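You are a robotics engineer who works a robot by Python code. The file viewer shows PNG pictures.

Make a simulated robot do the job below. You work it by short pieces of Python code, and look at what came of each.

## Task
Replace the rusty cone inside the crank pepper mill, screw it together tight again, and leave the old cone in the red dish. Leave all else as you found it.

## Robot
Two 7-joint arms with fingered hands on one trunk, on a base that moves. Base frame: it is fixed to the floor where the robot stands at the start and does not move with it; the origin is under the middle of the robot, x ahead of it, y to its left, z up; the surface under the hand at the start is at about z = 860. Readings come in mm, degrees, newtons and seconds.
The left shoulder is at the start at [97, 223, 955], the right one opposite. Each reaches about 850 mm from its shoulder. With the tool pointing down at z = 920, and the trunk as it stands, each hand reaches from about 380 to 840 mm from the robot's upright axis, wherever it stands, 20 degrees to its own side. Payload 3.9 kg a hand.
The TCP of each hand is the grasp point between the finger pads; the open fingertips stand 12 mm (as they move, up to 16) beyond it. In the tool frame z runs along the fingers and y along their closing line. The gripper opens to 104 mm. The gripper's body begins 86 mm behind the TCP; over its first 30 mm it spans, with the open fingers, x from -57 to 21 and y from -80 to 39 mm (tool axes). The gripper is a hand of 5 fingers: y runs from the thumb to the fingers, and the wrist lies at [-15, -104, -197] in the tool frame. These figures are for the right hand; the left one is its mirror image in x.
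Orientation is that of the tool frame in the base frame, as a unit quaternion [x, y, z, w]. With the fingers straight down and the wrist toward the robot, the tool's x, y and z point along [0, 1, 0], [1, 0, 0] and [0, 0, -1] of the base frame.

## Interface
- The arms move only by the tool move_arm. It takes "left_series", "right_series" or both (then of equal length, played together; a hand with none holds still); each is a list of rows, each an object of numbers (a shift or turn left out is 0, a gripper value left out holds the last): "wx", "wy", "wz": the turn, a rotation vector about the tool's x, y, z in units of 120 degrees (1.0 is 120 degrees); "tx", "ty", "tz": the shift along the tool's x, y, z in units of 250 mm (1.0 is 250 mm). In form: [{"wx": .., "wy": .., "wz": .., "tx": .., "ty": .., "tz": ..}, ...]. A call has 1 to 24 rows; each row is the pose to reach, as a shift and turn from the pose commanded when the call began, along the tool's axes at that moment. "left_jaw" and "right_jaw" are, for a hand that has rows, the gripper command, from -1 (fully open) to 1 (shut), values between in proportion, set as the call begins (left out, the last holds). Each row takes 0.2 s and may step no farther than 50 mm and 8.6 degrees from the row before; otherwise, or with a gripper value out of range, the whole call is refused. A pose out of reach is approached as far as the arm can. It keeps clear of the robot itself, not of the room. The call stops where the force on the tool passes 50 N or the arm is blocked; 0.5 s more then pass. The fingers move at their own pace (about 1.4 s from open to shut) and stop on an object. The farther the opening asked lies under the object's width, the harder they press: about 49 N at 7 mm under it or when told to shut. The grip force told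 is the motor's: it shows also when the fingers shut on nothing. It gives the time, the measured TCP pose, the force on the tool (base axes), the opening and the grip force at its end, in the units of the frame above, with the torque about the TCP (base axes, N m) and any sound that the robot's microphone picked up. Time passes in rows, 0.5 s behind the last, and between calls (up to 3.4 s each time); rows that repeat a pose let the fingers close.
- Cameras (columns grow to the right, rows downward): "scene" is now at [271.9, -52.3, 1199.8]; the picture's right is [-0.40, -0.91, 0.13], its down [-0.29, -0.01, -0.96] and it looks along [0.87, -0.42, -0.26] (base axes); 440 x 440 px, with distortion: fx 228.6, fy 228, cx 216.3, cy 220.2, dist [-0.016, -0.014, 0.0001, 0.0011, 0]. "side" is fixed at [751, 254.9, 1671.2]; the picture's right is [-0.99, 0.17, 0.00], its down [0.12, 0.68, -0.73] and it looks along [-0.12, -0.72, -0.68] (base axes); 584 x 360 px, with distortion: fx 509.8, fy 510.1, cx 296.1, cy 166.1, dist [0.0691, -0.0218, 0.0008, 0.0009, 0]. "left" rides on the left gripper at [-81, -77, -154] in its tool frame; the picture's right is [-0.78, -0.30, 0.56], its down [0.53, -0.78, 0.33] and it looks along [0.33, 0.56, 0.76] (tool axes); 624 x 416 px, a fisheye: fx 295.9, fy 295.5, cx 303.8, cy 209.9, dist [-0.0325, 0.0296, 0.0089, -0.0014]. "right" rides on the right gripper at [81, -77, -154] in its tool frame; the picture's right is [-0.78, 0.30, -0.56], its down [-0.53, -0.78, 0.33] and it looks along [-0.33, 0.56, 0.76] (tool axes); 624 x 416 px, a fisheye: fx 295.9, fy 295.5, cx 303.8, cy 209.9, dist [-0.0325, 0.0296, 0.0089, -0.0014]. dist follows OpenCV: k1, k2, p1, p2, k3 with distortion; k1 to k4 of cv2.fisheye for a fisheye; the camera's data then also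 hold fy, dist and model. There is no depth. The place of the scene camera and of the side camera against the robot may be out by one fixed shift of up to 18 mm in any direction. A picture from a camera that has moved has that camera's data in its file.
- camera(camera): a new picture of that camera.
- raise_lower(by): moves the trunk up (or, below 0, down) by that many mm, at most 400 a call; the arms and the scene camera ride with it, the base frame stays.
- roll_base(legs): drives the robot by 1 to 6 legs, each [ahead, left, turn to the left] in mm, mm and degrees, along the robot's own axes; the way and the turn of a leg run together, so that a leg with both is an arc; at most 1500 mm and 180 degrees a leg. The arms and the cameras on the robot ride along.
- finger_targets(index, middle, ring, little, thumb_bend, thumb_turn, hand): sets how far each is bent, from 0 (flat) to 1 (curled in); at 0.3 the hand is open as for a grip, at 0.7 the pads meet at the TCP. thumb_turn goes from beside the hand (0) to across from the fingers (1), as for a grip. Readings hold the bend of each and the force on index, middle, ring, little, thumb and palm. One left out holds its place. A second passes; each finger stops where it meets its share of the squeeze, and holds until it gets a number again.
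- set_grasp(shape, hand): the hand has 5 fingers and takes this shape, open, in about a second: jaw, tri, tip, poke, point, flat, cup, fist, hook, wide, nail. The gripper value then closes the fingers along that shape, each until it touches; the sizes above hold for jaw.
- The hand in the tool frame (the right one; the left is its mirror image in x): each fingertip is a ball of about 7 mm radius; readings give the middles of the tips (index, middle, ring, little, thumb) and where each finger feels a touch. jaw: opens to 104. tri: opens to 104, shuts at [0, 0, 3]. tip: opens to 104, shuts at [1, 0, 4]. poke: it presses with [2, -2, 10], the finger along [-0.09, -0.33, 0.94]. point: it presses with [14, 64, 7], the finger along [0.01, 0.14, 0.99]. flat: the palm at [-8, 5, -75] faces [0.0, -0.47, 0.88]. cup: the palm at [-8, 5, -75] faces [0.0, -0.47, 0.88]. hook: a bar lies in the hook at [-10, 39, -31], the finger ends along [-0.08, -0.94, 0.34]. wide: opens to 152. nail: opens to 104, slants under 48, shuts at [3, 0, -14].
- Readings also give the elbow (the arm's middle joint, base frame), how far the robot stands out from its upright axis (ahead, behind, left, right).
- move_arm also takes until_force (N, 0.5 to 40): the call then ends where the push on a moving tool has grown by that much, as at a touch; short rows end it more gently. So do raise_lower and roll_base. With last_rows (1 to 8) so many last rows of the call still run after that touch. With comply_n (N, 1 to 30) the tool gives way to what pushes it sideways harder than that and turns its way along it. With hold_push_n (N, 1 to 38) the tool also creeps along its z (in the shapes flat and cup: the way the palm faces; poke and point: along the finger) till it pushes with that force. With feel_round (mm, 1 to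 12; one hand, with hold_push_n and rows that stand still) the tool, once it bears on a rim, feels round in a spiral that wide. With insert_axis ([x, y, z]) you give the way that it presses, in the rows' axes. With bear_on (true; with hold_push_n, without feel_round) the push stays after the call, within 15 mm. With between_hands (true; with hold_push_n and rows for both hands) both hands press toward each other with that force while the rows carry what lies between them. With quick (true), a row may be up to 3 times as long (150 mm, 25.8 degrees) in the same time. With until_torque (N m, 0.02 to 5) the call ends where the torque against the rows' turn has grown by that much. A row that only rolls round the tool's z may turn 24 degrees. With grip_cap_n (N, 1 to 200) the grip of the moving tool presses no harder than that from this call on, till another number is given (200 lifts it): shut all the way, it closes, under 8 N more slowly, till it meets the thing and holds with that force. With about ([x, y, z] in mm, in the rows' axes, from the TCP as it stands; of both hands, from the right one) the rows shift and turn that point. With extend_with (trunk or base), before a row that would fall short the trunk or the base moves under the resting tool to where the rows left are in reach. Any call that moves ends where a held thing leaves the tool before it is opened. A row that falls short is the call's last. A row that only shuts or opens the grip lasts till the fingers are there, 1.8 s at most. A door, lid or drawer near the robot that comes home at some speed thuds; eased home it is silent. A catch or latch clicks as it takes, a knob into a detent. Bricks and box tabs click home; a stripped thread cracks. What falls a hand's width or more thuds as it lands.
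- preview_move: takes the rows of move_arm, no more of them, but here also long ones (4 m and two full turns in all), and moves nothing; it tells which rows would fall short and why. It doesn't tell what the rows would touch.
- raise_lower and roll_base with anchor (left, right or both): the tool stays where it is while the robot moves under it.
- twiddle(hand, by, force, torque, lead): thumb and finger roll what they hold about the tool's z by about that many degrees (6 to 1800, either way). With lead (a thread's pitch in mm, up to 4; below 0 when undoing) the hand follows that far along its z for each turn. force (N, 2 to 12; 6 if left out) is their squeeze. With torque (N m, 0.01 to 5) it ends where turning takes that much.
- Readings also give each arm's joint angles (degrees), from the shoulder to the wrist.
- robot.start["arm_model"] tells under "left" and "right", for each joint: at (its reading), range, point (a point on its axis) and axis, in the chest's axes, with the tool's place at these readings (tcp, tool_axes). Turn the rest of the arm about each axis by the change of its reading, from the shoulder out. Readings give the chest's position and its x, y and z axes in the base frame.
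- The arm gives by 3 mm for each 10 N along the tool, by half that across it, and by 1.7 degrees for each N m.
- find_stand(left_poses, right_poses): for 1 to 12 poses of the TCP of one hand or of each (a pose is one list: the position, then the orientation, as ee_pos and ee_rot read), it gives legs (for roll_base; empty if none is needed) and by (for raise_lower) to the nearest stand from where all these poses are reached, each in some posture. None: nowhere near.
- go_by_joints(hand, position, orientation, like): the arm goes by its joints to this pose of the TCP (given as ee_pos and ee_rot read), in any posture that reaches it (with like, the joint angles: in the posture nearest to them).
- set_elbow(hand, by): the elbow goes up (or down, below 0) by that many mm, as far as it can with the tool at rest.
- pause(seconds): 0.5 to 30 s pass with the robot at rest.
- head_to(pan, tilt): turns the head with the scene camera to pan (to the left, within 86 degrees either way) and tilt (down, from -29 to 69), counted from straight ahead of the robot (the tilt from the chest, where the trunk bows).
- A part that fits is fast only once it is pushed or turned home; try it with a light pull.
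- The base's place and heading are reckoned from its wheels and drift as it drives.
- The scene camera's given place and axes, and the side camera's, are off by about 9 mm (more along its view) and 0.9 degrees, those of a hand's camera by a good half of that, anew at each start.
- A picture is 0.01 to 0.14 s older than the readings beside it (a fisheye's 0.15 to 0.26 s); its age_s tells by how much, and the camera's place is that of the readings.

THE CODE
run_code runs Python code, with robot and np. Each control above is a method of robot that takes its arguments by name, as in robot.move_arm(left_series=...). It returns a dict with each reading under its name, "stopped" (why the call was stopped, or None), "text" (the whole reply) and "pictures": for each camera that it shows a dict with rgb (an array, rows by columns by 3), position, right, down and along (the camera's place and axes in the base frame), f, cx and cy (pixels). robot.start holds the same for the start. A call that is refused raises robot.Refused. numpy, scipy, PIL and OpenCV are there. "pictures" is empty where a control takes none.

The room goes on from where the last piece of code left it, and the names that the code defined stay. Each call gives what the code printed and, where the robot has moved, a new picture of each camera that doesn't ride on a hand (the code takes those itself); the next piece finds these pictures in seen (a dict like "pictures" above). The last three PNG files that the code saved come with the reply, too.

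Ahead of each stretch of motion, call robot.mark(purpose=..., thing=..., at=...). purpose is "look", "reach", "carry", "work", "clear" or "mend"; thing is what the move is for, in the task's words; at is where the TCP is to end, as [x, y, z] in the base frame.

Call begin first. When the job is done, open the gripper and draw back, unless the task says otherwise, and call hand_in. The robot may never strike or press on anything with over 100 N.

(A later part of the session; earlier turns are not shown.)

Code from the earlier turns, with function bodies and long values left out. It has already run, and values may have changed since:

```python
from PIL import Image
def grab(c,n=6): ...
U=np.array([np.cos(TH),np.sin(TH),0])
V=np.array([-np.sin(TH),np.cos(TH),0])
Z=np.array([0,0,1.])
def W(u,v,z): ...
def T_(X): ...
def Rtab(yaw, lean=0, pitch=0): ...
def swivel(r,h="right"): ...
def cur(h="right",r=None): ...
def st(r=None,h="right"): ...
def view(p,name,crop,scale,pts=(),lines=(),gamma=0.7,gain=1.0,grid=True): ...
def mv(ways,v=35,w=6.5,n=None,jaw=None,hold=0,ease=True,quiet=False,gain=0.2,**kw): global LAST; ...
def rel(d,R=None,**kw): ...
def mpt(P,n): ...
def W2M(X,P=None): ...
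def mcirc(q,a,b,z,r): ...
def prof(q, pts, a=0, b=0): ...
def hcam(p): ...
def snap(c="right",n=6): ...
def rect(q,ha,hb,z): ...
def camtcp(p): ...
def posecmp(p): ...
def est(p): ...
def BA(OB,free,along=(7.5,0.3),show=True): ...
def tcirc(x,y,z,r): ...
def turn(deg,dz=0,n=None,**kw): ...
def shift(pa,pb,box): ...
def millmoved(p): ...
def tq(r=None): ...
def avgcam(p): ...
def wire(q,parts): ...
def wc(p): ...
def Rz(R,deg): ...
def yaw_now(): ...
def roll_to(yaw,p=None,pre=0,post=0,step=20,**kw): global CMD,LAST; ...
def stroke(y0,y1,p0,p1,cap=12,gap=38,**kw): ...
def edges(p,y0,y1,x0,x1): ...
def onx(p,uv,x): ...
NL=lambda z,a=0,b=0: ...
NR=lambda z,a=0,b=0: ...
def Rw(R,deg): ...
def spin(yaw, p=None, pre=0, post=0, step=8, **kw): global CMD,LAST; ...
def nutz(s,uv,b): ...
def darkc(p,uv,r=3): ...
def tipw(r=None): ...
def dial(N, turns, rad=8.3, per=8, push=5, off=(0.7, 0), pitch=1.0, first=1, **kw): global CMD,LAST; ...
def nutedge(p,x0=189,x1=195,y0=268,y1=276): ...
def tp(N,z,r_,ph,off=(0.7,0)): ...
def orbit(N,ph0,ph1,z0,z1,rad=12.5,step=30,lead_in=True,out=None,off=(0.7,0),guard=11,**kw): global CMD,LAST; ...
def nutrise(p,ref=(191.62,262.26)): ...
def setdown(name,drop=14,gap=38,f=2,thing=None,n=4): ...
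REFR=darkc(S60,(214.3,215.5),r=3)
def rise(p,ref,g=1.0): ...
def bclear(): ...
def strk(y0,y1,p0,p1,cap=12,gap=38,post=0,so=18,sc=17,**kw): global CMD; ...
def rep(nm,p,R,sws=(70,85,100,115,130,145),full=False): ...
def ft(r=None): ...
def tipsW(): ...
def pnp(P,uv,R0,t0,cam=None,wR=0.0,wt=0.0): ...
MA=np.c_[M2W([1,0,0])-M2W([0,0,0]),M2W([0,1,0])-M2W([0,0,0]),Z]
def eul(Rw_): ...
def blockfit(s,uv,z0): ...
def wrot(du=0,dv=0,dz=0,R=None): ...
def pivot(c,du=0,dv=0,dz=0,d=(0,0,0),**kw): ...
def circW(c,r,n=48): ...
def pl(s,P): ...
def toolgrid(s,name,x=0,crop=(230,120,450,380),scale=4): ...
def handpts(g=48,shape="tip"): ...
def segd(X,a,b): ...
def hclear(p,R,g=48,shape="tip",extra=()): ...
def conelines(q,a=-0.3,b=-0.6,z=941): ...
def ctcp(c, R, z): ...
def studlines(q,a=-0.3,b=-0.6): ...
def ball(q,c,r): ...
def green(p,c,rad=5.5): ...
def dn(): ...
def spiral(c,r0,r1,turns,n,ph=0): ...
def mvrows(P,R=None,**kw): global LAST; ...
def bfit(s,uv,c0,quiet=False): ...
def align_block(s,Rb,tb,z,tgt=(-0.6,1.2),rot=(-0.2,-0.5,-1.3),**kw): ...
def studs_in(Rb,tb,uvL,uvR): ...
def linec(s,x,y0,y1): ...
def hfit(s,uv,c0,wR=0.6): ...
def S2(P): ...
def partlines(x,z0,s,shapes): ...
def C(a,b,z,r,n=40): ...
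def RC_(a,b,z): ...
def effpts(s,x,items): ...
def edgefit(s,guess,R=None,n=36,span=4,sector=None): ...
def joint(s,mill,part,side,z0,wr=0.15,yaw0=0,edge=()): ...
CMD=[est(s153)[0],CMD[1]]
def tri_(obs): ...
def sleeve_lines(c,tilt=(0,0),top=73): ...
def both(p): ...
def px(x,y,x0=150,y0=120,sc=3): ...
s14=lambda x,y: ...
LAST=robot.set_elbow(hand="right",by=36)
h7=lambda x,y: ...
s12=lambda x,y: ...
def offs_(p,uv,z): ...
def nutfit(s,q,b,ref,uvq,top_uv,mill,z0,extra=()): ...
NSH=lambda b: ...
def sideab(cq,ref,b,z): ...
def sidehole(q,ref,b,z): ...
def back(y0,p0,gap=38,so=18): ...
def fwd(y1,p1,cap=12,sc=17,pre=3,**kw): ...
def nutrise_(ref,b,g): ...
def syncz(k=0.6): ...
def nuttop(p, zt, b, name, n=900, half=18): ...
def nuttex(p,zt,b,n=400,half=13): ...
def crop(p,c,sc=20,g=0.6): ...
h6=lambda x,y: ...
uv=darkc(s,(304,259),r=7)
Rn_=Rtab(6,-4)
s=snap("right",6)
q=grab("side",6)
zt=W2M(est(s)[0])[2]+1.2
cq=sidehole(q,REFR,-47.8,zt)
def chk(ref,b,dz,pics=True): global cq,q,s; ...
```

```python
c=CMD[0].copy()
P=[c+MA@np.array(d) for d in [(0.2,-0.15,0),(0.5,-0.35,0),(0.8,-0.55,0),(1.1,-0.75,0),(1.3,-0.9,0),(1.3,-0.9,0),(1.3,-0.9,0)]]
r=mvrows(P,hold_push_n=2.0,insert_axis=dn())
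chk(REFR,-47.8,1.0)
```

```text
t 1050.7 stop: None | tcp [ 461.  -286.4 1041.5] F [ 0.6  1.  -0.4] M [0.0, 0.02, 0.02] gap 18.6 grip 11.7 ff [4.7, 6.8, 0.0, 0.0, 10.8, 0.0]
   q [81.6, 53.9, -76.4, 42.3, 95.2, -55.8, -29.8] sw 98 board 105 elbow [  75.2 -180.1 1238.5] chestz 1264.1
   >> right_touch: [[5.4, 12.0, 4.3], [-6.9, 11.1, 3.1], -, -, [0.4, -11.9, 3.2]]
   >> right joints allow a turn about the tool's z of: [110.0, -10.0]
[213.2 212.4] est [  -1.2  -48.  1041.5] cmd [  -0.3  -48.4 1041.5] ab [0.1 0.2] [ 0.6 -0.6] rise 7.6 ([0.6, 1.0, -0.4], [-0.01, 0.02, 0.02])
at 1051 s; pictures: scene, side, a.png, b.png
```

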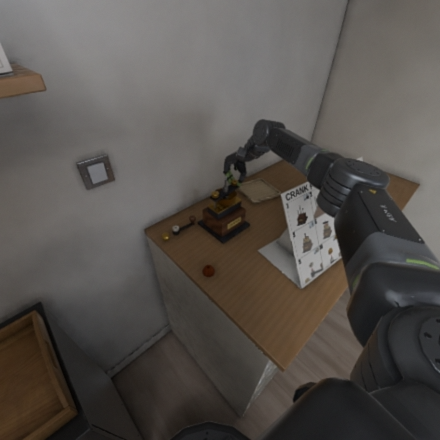

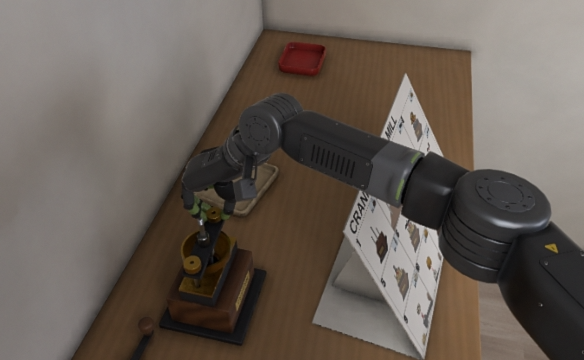

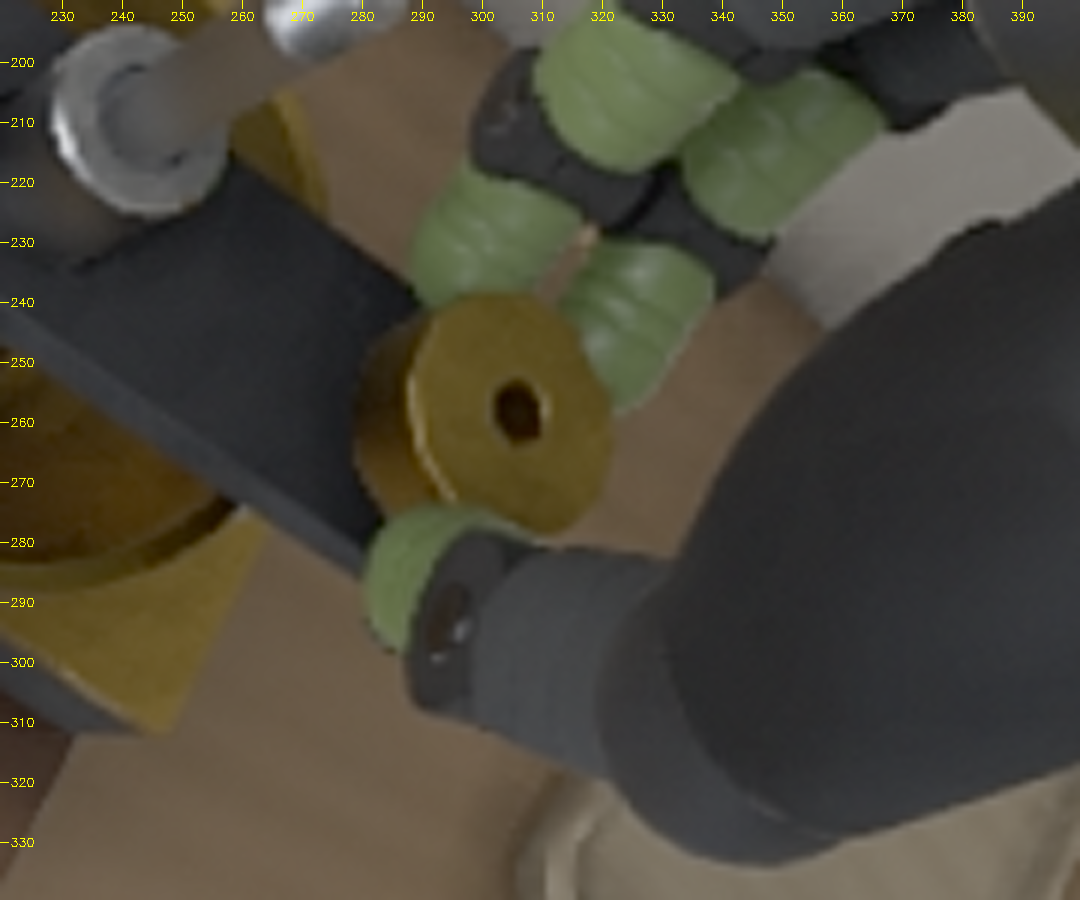

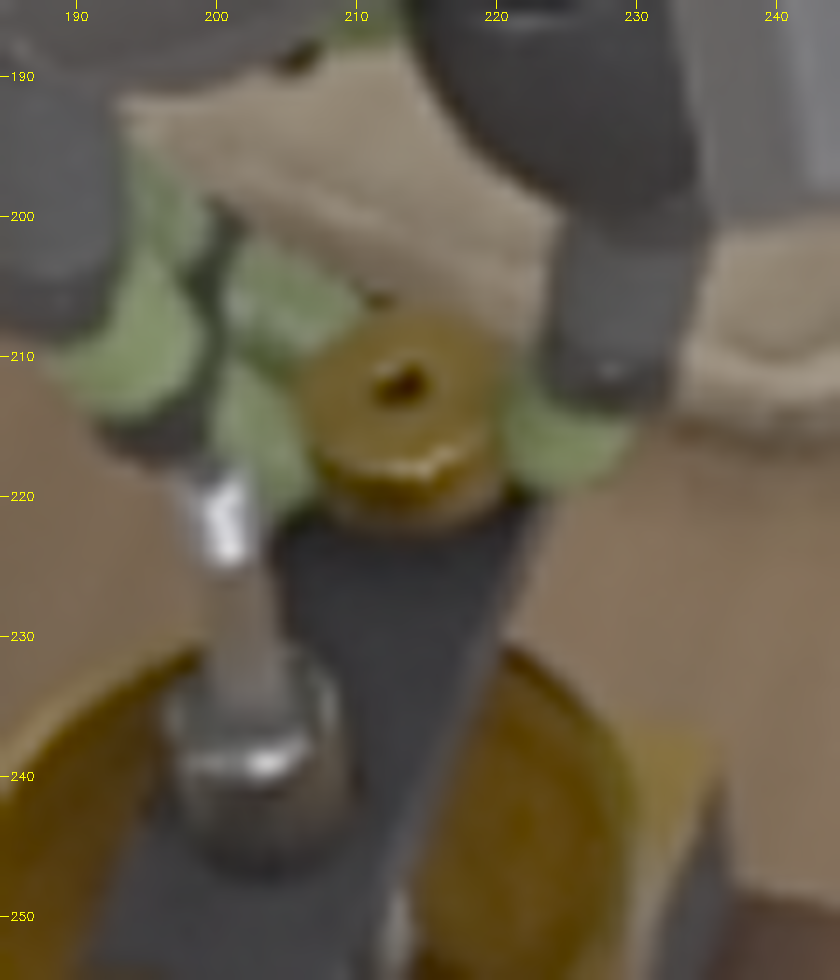

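```python
r=rel(-Z*5.5,n=6,ease=False,until_force=4,hold=1)
chk(REFR,-47.8,1.0)
```

```text
t 1052.7 stop: stopped in row 7 (right hand): the force on the tool changed by as much as was asked; the commanded pose now lies on the row's line, as far along as the tool got | tcp [ 462.7 -286.6 1038.9] F [-0.6  0.2  2. ] M [0.01, 0.03, 0.02] gap 18.1 grip 12.3 ff [4.7, 7.0, 0.1, 0.0, 11.1, 0.1]
   q [81.2, 53.5, -76.1, 41.6, 95.2, -55.6, -30.3] sw 98 board 102 elbow [  79.9 -177.9 1239.1] chestz 1264.1
   >> right_touch: [[6.2, 10.4, 4.2], [-7.6, 10.4, 2.6], -, -, [-0.9, -11.5, 2.6]]
   >> right joints allow a turn about the tool's z of: [110.0, -10.0]
   >> stopped in row 7 (right hand): the force on the tool changed by as much as was asked; the commanded pose now lies on the row's line, as far along as the tool got
[213.1 213.5] est [   0.3  -48.1 1038.9] cmd [  -0.3  -48.4 1038.3] ab [0.5 0.4] [ 0.9 -0.4] rise 4.8 ([-0.6, 0.2, 2.0], [-0.0, 0.03, 0.02])
at 1053 s; pictures: scene, side, a.png, b.png
```

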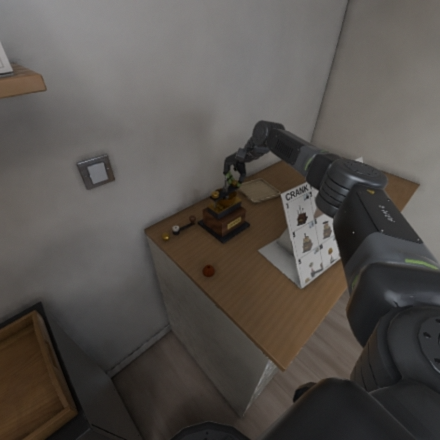

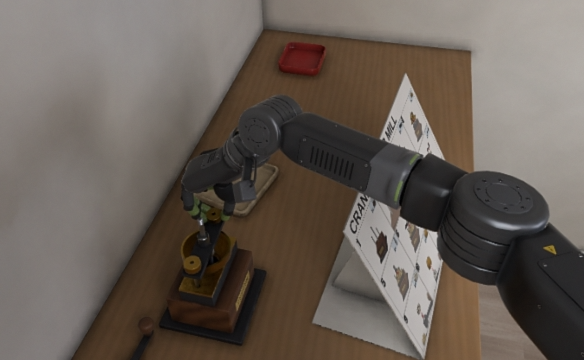

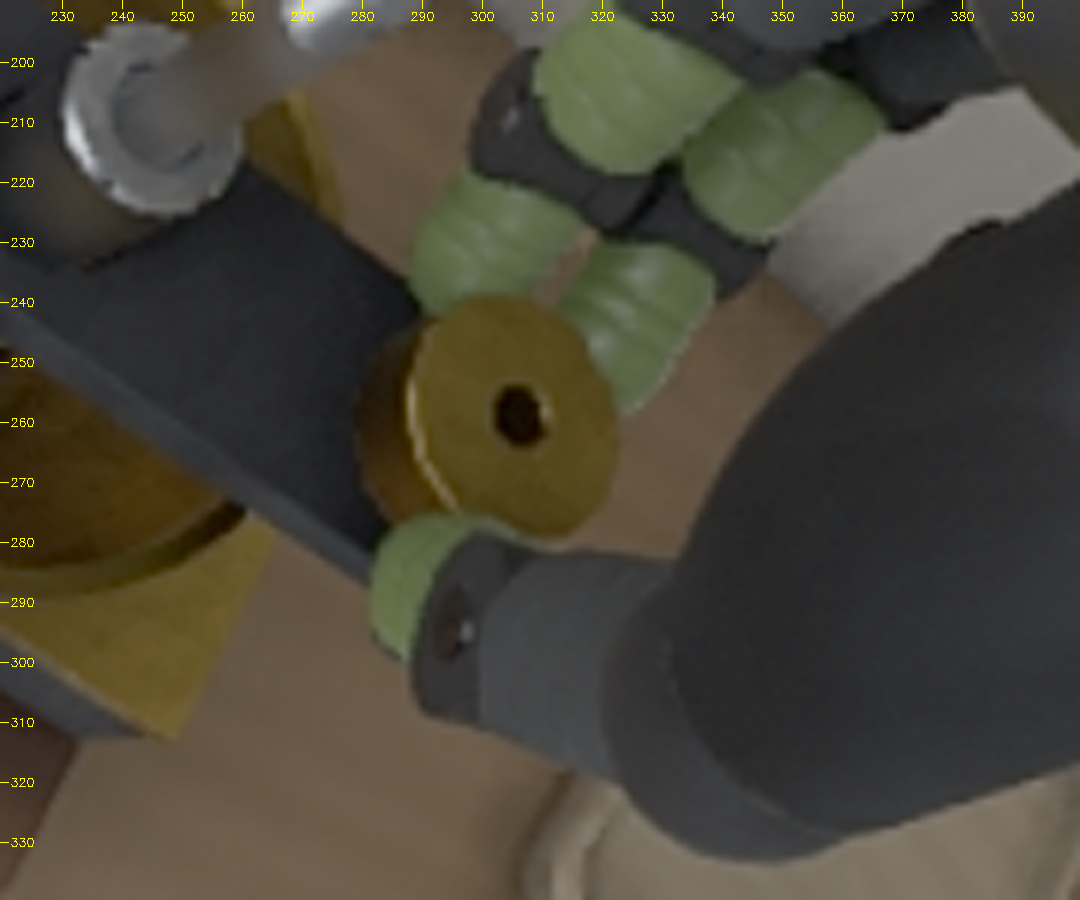

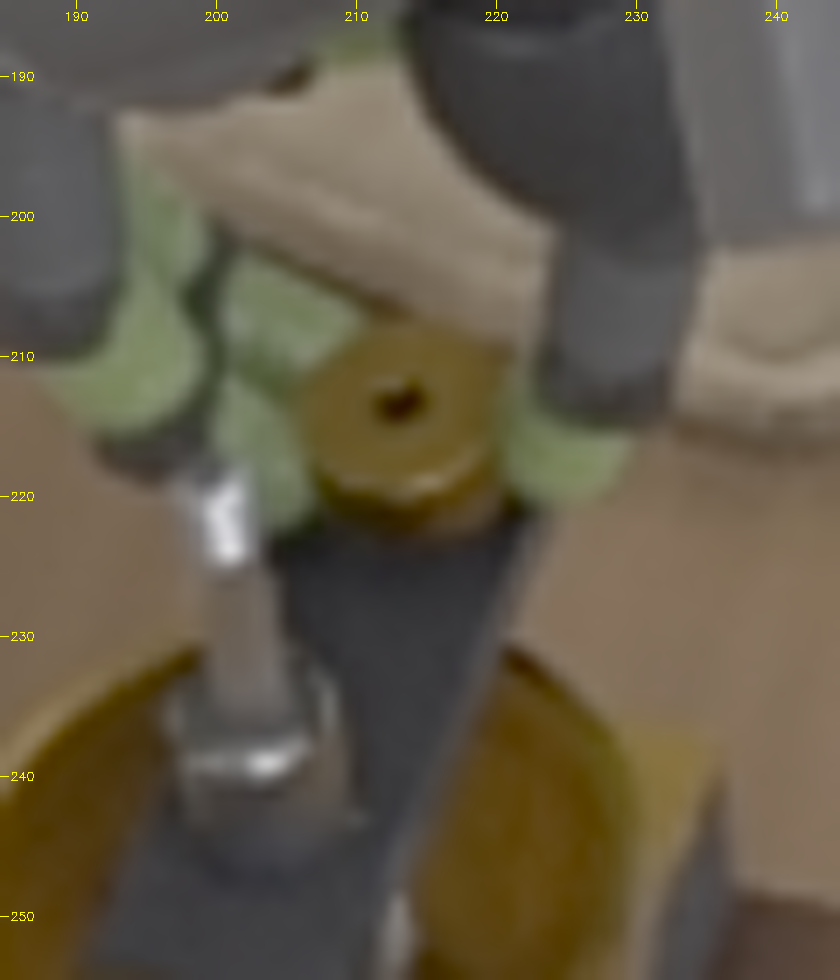

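```python
robot.mark(purpose="work",thing="right thumb nut",at=NR(1035).tolist())
p1=CMD[0]+MA@np.array([-0.4,0,0])
r=spin(-52,p1,pre=2,step=7.5,hold_push_n=4.0,insert_axis=dn()); tq(); st()
CMD[0][2]=cur()[0][2]
chk(REFR,-47.8,1.0)
```

```text
Mz 0.04 F [1.7, -1.2, 2.1] gap 18.8 grip 11.8 [5.9, 7.8] 10.4 tips x [8.7, -8.2, -1.3] None []
t 1055.2 stop: None | tcp [ 462.2 -287.8 1034.5] F [ 1.7 -1.2  2.1] M [-0.03, 0.01, 0.04] gap 18.8 grip 11.8 ff [5.9, 7.8, 0.0, 0.1, 10.4, 0.1]
   q [85.0, 50.5, -86.6, 54.5, 54.5, -67.5, 56.2] sw 91 board 111 elbow [  93.1 -169.4 1249.6] chestz 1264.1
   >> right_touch: [[6.1, 11.8, 3.7], [-6.6, 10.5, 2.4], -, -, [-1.8, -12.5, 3.3]]
   >> right joints allow a turn about the tool's z of: [40.0, -60.0]
[210.6 211.3] est [  -0.7  -48.5 1035.8] cmd [  -0.7  -48.4 1034.5] ab [ 7.8 -6.5] [ 8.2 -7.3] rise 10.4 ([1.7, -1.2, 2.1], [-0.03, -0.0, 0.04])
at 1055 s; pictures: scene, side, a.png, b.png
```

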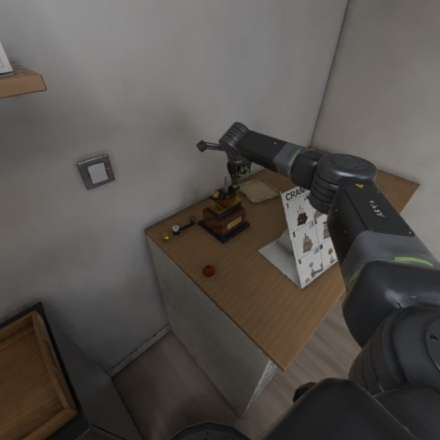

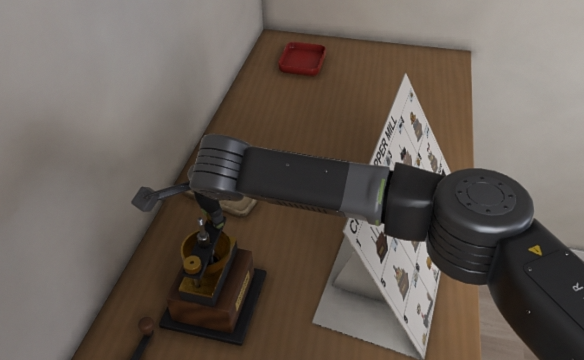

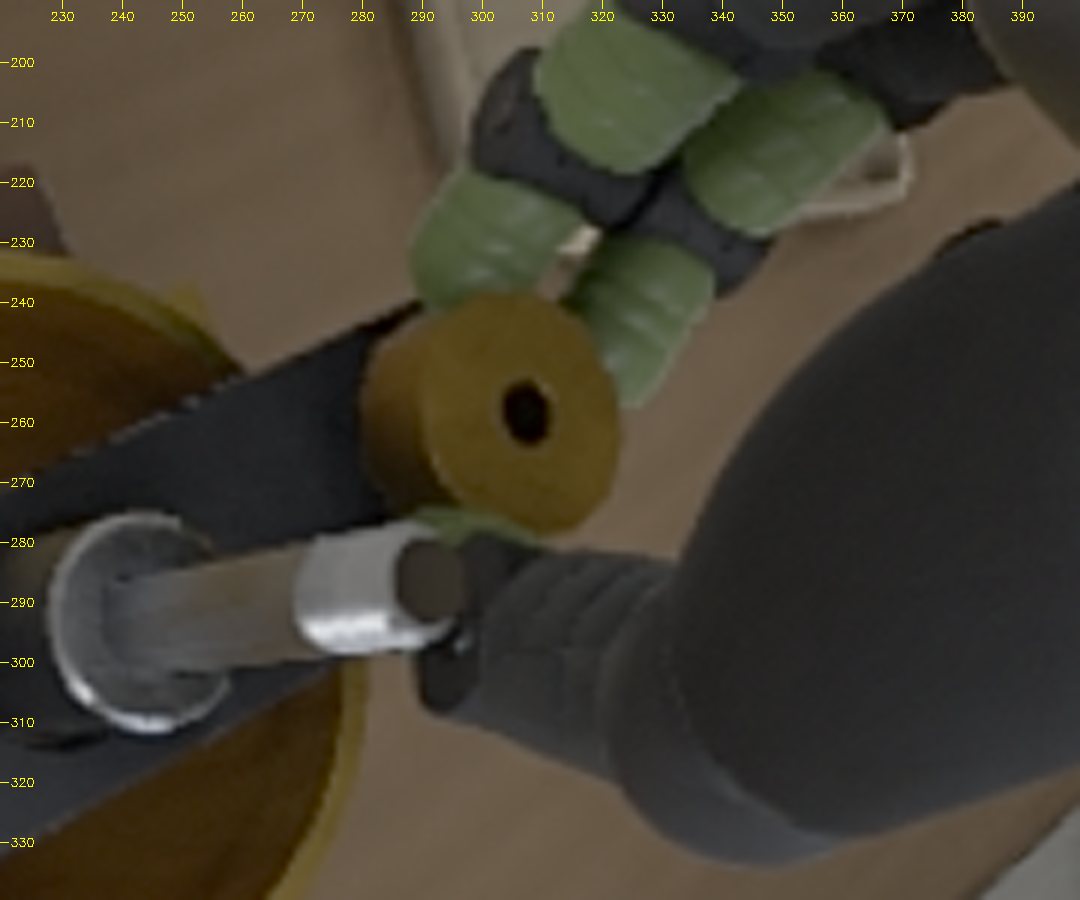

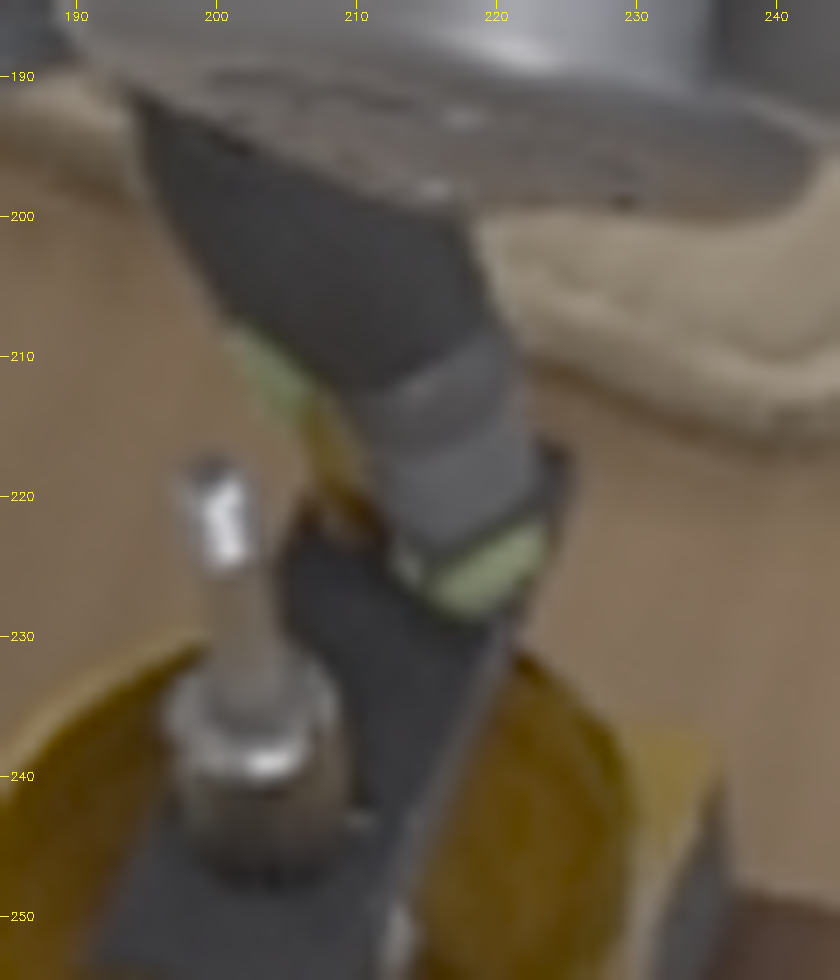

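```python
zz=1037.5
r=back(13,NR(zz,-0.6,-0.6)); print(max(r["right_finger forces"]),bclear(),swivel(r))
chk(REFR,-47.8,1.3)
```

```text
0.1 98.92426956942496 103.97772152912252
[213.6 213.9] est [  -0.9  -47.4 1036.2] cmd [  -0.7  -48.3 1037.5] ab [ 0.2 -0.7] [ 0.6 -1.5] rise 3.9 ([-0.4, -1.1, -0.8], [-0.01, -0.08, 0.02])
at 1058 s; pictures: scene, side, a.png, b.png
```

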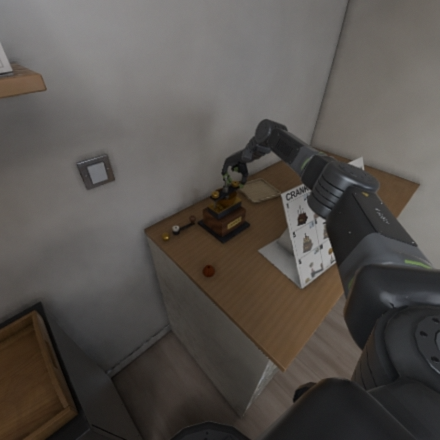

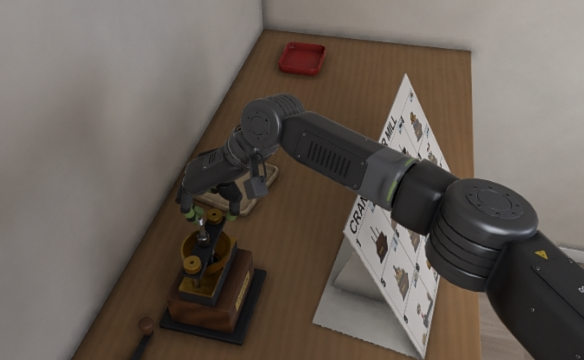

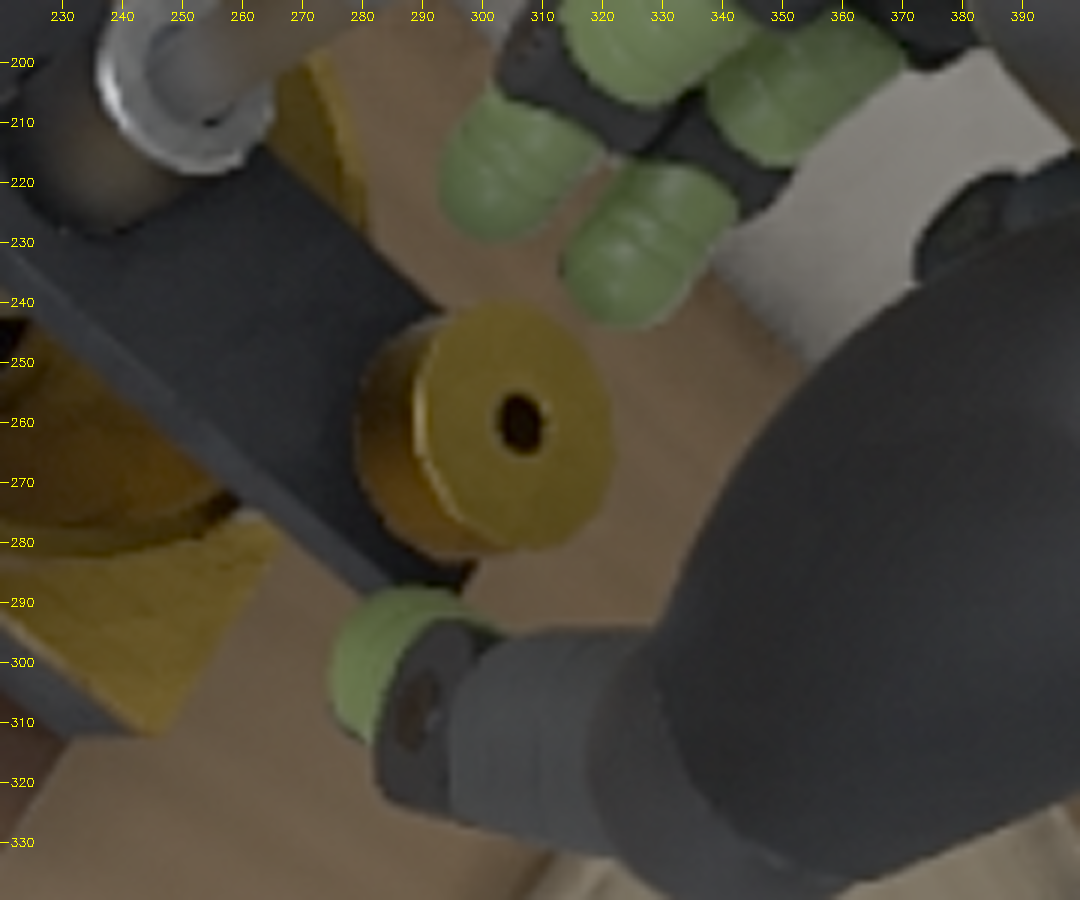

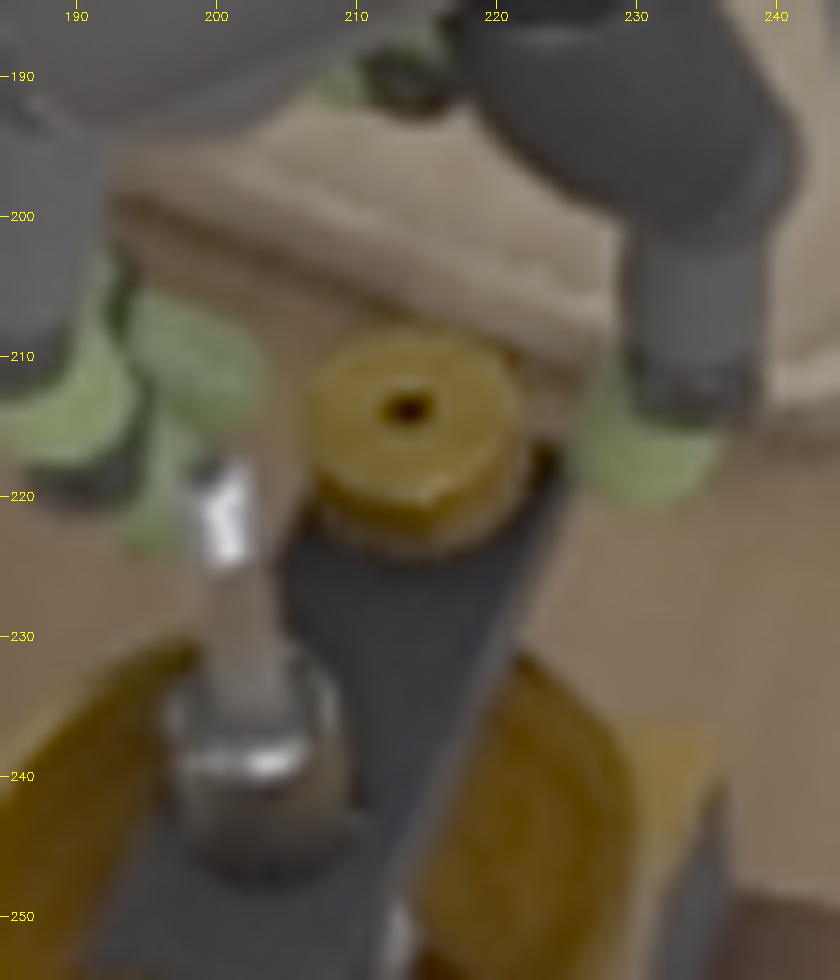

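```python
ri=3.9; zz=1037.8
for i in range(10):
    if i<2: r=fwd(-52,NR(zz-0.2,-0.6,-0.6),sc=8.2,pre=4,hold_push_n=2.5,insert_axis=dn())
    else: r=fwd(-52,NR(zz-0.2,-0.6,-0.6))
    if r["stopped"] or abs(r["right_wrist_torque"][2])>0.1: break
    if i>=2: syncz(0.4)
    zz=max(1034.6,zz-0.16)
    r=back(13,NR(zz,-0.6,-0.6)); q,cq,ri=nutrise_(REFR,-47.8,ri-0.16); print("   open",W2M(cur()[0]),max(r["right_finger forces"]),"sw %.0f brd %.0f"%(swivel(r),bclear()),cq,ri)
    if bclear()<68 or ri<0.7: break
chk(REFR,-47.8,0.5)
```

```text
t 1062.0 [  -0.1  -47.7 1035. ] yaw -52 sw 95 brd 107   Mz 0.05 F [2.3, -0.4, 3.3] gap 20.0 grip 12.0 [7.1, 7.0] 10.8 tips x [7.9, -9.1, 0.7] None []
   open [  -1.   -48.8 1036.5] 0.1 sw 107 brd 98 [213.7 214. ] 3.66
t 1069.6 [  -0.1  -48.4 1035.1] yaw -52 sw 99 brd 104   Mz 0.03 F [0.2, 1.5, 1.4] gap 17.0 grip 11.0 [5.4, 5.9] 11.1 tips x [8.8, -8.4, -0.3] None []
   open [  -0.4  -49.5 1035.5] 0.1 sw 111 brd 96 [213.8 214.2] 3.23
t 1075.3 [  -0.7  -48.6 1035.7] yaw -52 sw 100 brd 105   Mz 0.04 F [0.8, 0.2, 0.3] gap 17.2 grip 8.7 [5.0, 5.6] 9.1 tips x [9.0, -9.2, 0.6] None []
   open [  -1.4  -47.1 1036.4] 0.1 sw 109 brd 96 [213.8 214.2] 3.19
t 1080.6 [  -0.8  -47.4 1036.4] yaw -52 sw 99 brd 105   Mz 0.02 F [1.4, 3.1, 0.5] gap 19.3 grip 12.3 [6.9, 4.7] 11.3 tips x [8.9, -9.2, -0.2] None []
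   open [  -2.   -47.3 1037.7] 0.1 sw 108 brd 97 [213.7 214.2] 3.15
t 1086.4 [  -0.8  -48.2 1037.6] yaw -52 sw 96 brd 107   Mz 0.04 F [1.3, 2.2, 0.4] gap 18.6 grip 9.9 [3.8, 3.3] 7.3 tips x [9.2, -9.7, -0.7] None []
   open [   0.2  -49.  1036.4] 0.1 sw 107 brd 98 [213.8 214.3] 2.87
t 1091.8 [  -0.3  -49.4 1036.5] yaw -52 sw 96 brd 109   Mz 0.05 F [1.3, 0.3, 0.1] gap 18.9 grip 12.0 [6.1, 5.7] 11.5 tips x [9.1, -8.1, -1.2] None []
   open [   0.1  -49.5 1036.7] 0.1 sw 108 brd 98 [213.7 214.4] 2.74
t 1097.1 [  -0.2  -49.3 1036.1] yaw -52 sw 94 brd 109   Mz 0.02 F [0.1, 0.8, -1.4] gap 19.5 grip 10.0 [4.7, 5.3] 9.7 tips x [8.7, -7.8, -0.3] None []
   open [  -1.3  -47.3 1037.4] 0.0 sw 107 brd 98 [213.7 214.5] 2.4
t 1102.5 [  -0.4  -48.1 1035.4] yaw -52 sw 94 brd 107   Mz -0.01 F [3.3, 1.2, -0.5] gap 15.5 grip 10.3 [5.2, 4.7] 8.2 tips x [9.4, -9.2, -0.1] None []
   open [  -0.6  -48.8 1035.9] 0.1 sw 105 brd 98 [213.8 214.5] 2.43
t 1108.0 [  -0.8  -47.5 1036. ] yaw -52 sw 94 brd 109   Mz 0.02 F [1.5, 3.0, -0.3] gap 15.7 grip 12.2 [7.5, 5.1] 11.9 tips x [9.4, -8.8, -1.1] None []
   open [  -0.1  -48.6 1035.7] 0.1 sw 104 brd 97 [213.9 214.6] 2.14
t 1113.5 [   0.1  -47.9 1035.3] yaw -52 sw 92 brd 110   Mz 0.06 F [0.8, 1.5, 0.9] gap 18.3 grip 12.4 [6.6, 5.1] 11.5 tips x [9.1, -8.6, -2.0] None []
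   open [  -0.4  -48.1 1036.2] 0.1 sw 103 brd 99 [213.8 214.6] 2.21
[213.8 214.6] est [  -0.9  -47.2 1036.6] cmd [  -0.6  -48.3 1036.2] ab [-0.2 -0.2] [ 0.2 -1. ] rise 2.2 ([0.2, -0.4, 0.0], [0.02, 0.03, -0.01])
at 1116 s; pictures: scene, side, a.png, b.png
```

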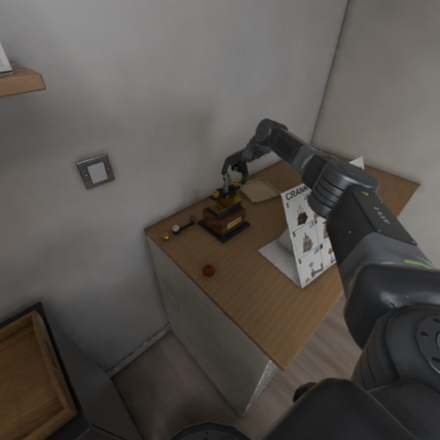

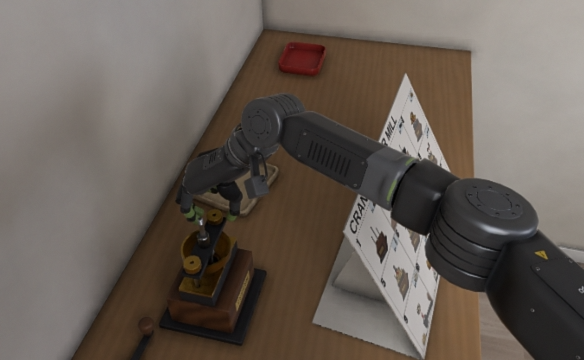

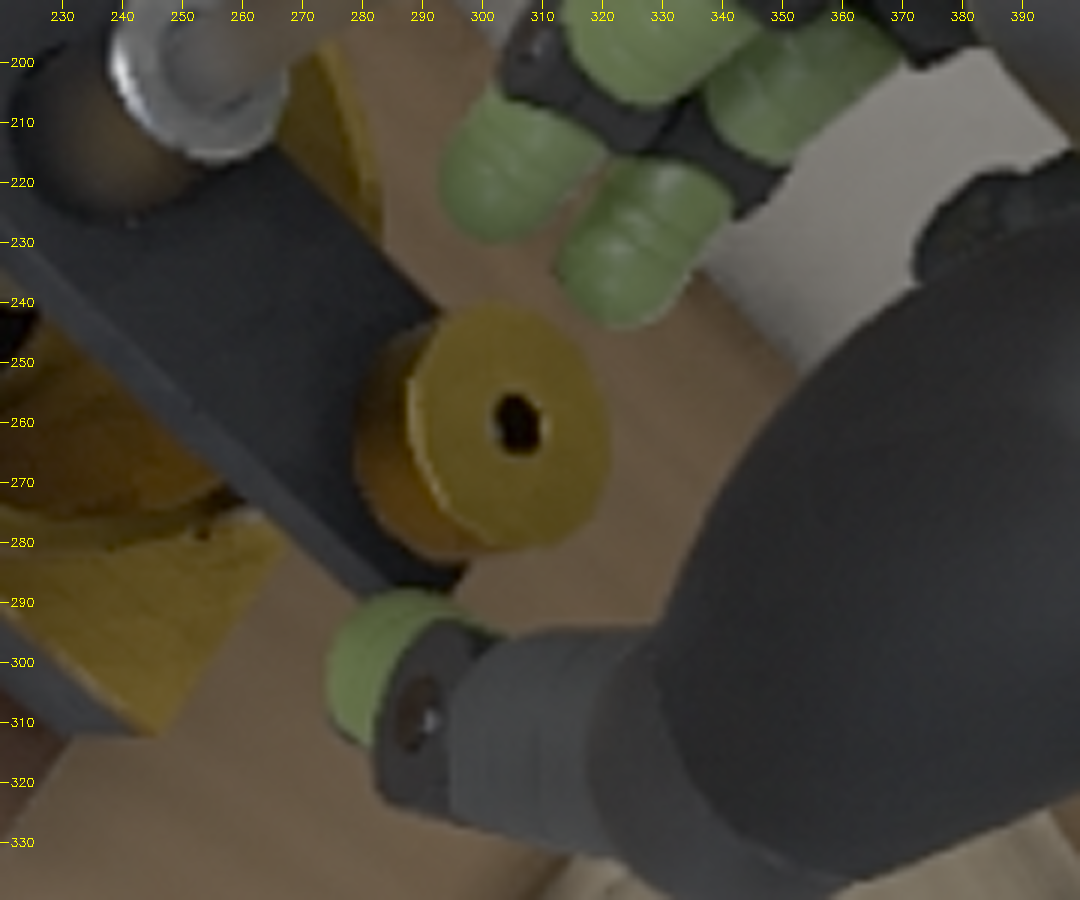

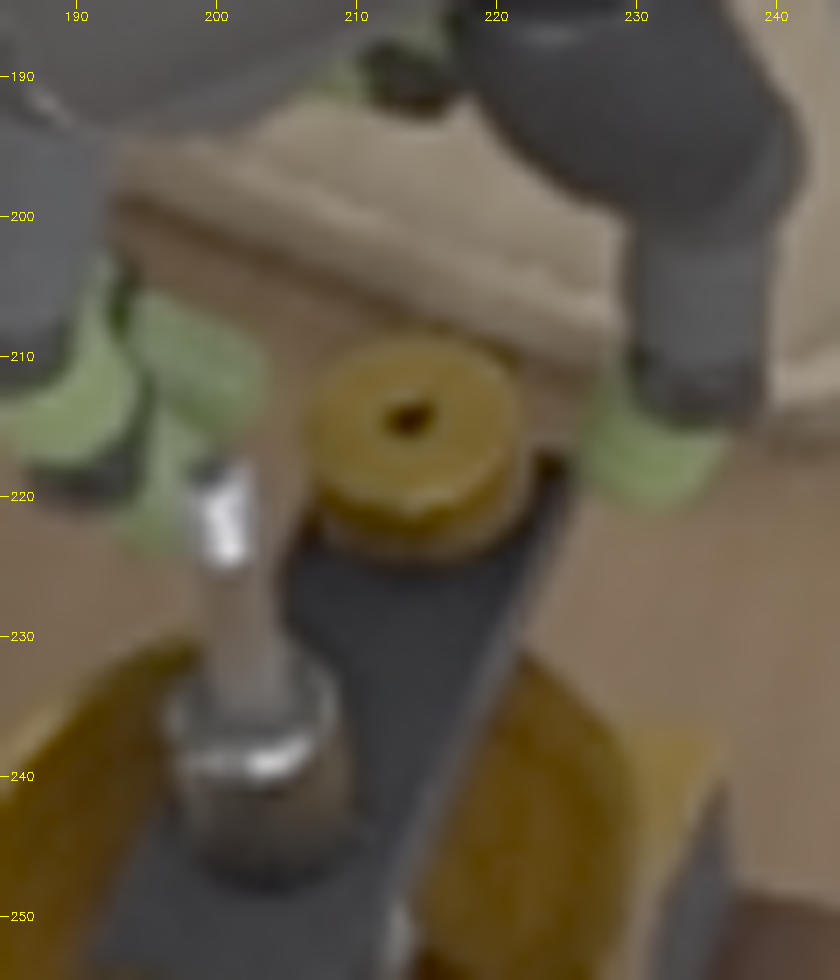

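```python
for i in range(16):
    r=fwd(-52,NR(zz-0.2,-0.6,-0.6))
    if r["stopped"] or abs(r["right_wrist_torque"][2])>0.09: break
    syncz(0.4)
    zz=max(1034.6,zz-0.16)
    r=back(13,NR(zz,-0.6,-0.6)); q,cq,ri=nutrise_(REFR,-47.8,ri-0.16); print("   open",W2M(cur()[0]),max(r["right_finger forces"]),"sw %.0f brd %.0f"%(swivel(r),bclear()),cq,ri)
    if bclear()<68 or ri<0.25: break
chk(REFR,-47.8,0.5)
```

```text
t 1118.8 [  -0.1  -48.5 1035.8] yaw -52 sw 92 brd 112   Mz 0.06 F [0.3, 1.5, 1.1] gap 17.4 grip 9.9 [4.8, 3.7] 8.4 tips x [9.2, -8.7, 0.1] None []
   open [  -2.2  -47.  1035.6] 0.1 sw 102 brd 99 [213.9 214.6] 2.07
t 1124.2 [  -0.9  -47.3 1035.5] yaw -52 sw 90 brd 113   Mz 0.03 F [2.0, 1.5, 0.3] gap 15.5 grip 9.3 [5.3, 5.0] 9.3 tips x [9.1, -8.6, 0.1] None []
   open [  -1.1  -49.3 1035.2] 0.1 sw 102 brd 99 [213.9 214.7] 1.95
t 1129.9 [  -0.5  -48.5 1036.3] yaw -52 sw 90 brd 114   Mz 0.04 F [2.9, 0.1, -0.1] gap 17.9 grip 10.1 [5.9, 3.4] 6.2 tips x [10.4, -8.9, 0.2] None []
   open [  -0.2  -50.5 1036.8] 0.1 sw 101 brd 101 [213.9 214.8] 1.62
t 1135.2 [  -0.2  -47.4 1034.1] yaw -52 sw 88 brd 115   Mz 0.03 F [2.0, 0.7, 0.4] gap 17.2 grip 12.1 [7.1, 5.0] 10.8 tips x [9.0, -9.7, -2.0] None []
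   open [  -1.8  -48.7 1035.7] 0.1 sw 100 brd 100 [213.9 214.8] 1.58
t 1140.9 [  -0.4  -48.2 1034.8] yaw -52 sw 87 brd 114   Mz 0.02 F [3.7, 1.9, -0.3] gap 17.8 grip 12.0 [8.1, 4.0] 9.8 tips x [9.5, -8.9, 0.1] None []
   open [   0.4  -48.1 1035.3] 0.1 sw 100 brd 101 [213.9 214.9] 1.37
t 1146.4 [  -0.1  -49.  1037.2] yaw -52 sw 87 brd 116   Mz 0.04 F [3.7, 2.8, -0.1] gap 19.9 grip 12.7 [7.4, 4.4] 9.9 tips x [9.7, -9.3, 1.3] None []
   open [  -2.4  -48.6 1036.3] 0.1 sw 99 brd 100 [213.9 215. ] 1.24
t 1151.8 [  -0.2  -49.  1035.6] yaw -52 sw 84 brd 119   Mz 0.07 F [1.7, 1.4, 0.7] gap 21.2 grip 10.1 [4.4, 2.6] 5.7 tips x [8.9, -8.6, -1.0] None []
   open [  -2.2  -48.9 1036. ] 0.1 sw 96 brd 104 [214.  215.1] 0.97
t 1157.3 [   0.2  -48.1 1034.6] yaw -52 sw 84 brd 118   Mz 0.06 F [2.3, 1.7, 0.5] gap 20.5 grip 10.1 [4.4, 3.1] 6.3 tips x [9.2, -9.7, -0.4] None []
   open [  -1.6  -48.4 1033.2] 0.1 sw 96 brd 100 [214.  215.1] 0.94
t 1162.8 [  -0.4  -48.3 1034.3] yaw -52 sw 83 brd 118   Mz 0.04 F [2.0, -0.0, -0.6] gap 20.9 grip 8.9 [4.6, 3.5] 5.9 tips x [9.2, -9.5, 0.7] None []
   open [  -0.6  -48.2 1034.9] 0.1 sw 98 brd 101 [214.  215.4] 0.32
t 1168.2 [   0.3  -48.5 1036. ] yaw -52 sw 81 brd 119   Mz 0.06 F [1.9, -0.5, 0.5] gap 15.5 grip 11.9 [7.0, 7.7] 11.2 tips x [9.0, -7.9, -0.2] None []
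   open [  -0.3  -48.2 1033.8] 0.1 sw 95 brd 101 [214.1 215.3] 0.38
t 1173.6 [  -0.7  -48.3 1033.5] yaw -52 sw 82 brd 119   Mz 0.04 F [2.1, 2.0, -0.2] gap 17.6 grip 11.9 [7.5, 4.0] 10.9 tips x [8.7, -8.3, 0.7] None []
   open [  -2.1  -48.6 1035.6] 0.1 sw 95 brd 103 [214.  215.3] 0.58
t 1179.2 [   0.2  -47.3 1034.7] yaw -52 sw 80 brd 123   Mz 0.06 F [3.2, 1.8, -0.2] gap 16.8 grip 11.5 [7.6, 5.0] 10.3 tips x [10.2, -10.2, -1.6] None []
   open [  -0.1  -47.8 1036.5] 0.1 sw 95 brd 103 [214.1 215.4] 0.17
[214.1 215.4] est [  -0.6  -47.2 1036.5] cmd [  -0.5  -48.3 1034.6] ab [-1.3  1.6] [-0.8  0.8] rise 0.1 ([-0.8, -0.0, -0.5], [0.01, -0.01, 0.0])
at 1182 s; pictures: scene, side, a.png, b.png
```

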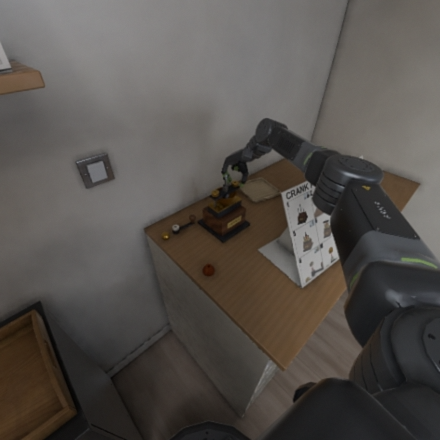

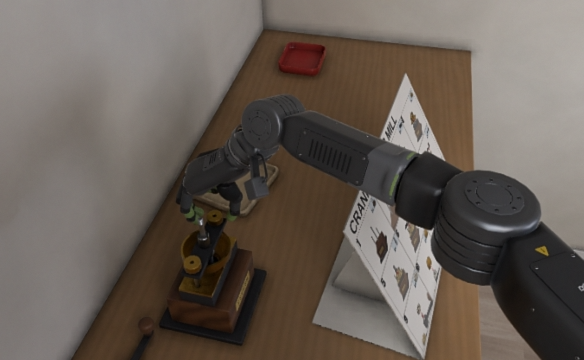

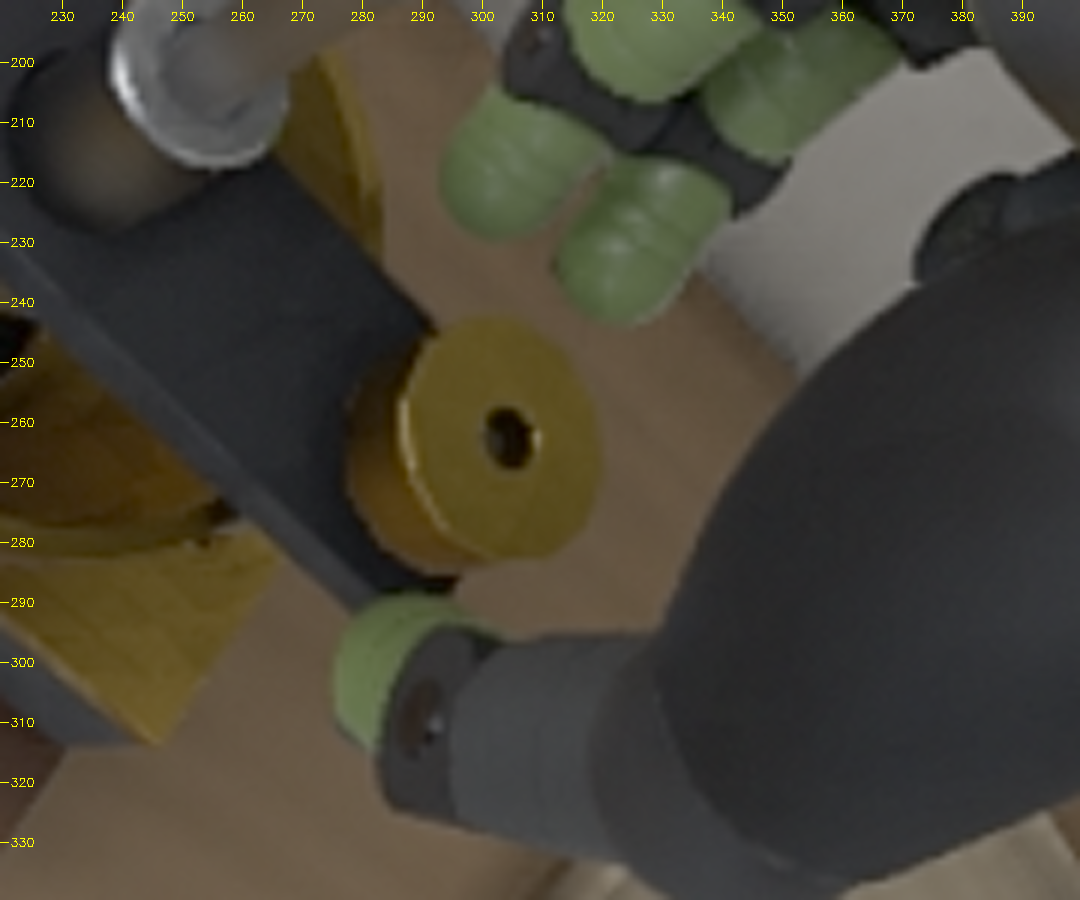

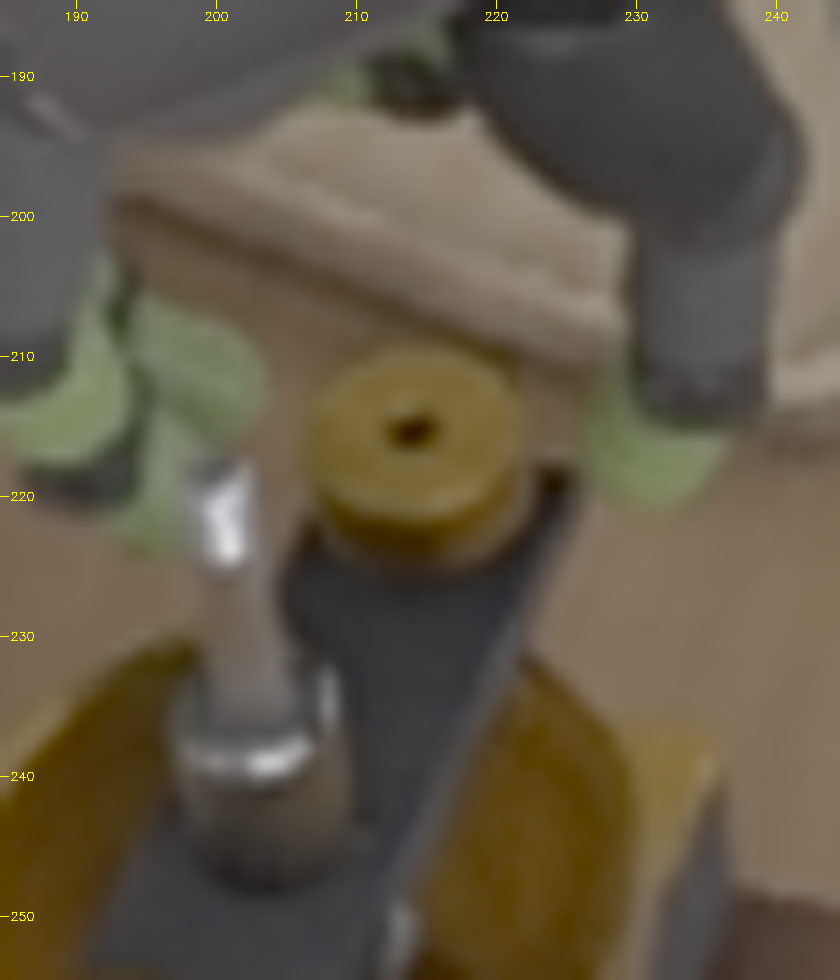

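```python
syncz(0.8)
r=mv([(NR(1034.6,-0.6,-0.8),None)],n=1,ease=False,hold=6,jaw=1,grip_cap_n=22,gain=0,quiet=True); tq()
seq=[snap("right",6)]
for y in (-8,-30,-50):
    r=spin(y,step=5.5,until_torque=max(0.06,0.21-abs(LAST["right_wrist_torque"][2]))); print("yaw %.0f"%yaw_now(),end=""); tq(); seq.append(snap("right",6))
    if r["stopped"] or abs(r["right_wrist_torque"][2])>0.2: break
Image.fromarray(np.hstack([nuttop(p,1035,-47.8,"",n=420,half=17) for p in seq])).save("b.png")
```

```text
Mz 0.01 F [-0.4, 0.1, 0.0] gap 17.8 grip 17.2 [6.5, 8.9] 14.6 tips x [8.9, -8.2, 0.4] None []
yaw -8   Mz 0.04 F [-2.2, -1.6, 0.6] gap 15.6 grip 22.0 [9.0, 12.5] 21.2 tips x [9.4, -6.7, -1.0] None []
yaw -30   Mz 0.08 F [-3.3, -3.7, 0.8] gap 15.6 grip 22.2 [9.2, 12.3] 21.1 tips x [9.4, -6.7, -0.1] None []
yaw -50   Mz 0.06 F [-2.1, -3.1, -0.1] gap 15.5 grip 21.6 [10.0, 12.5] 19.8 tips x [10.0, -6.7, -0.1] None []
at 1188 s; pictures: scene, side, b.png
```

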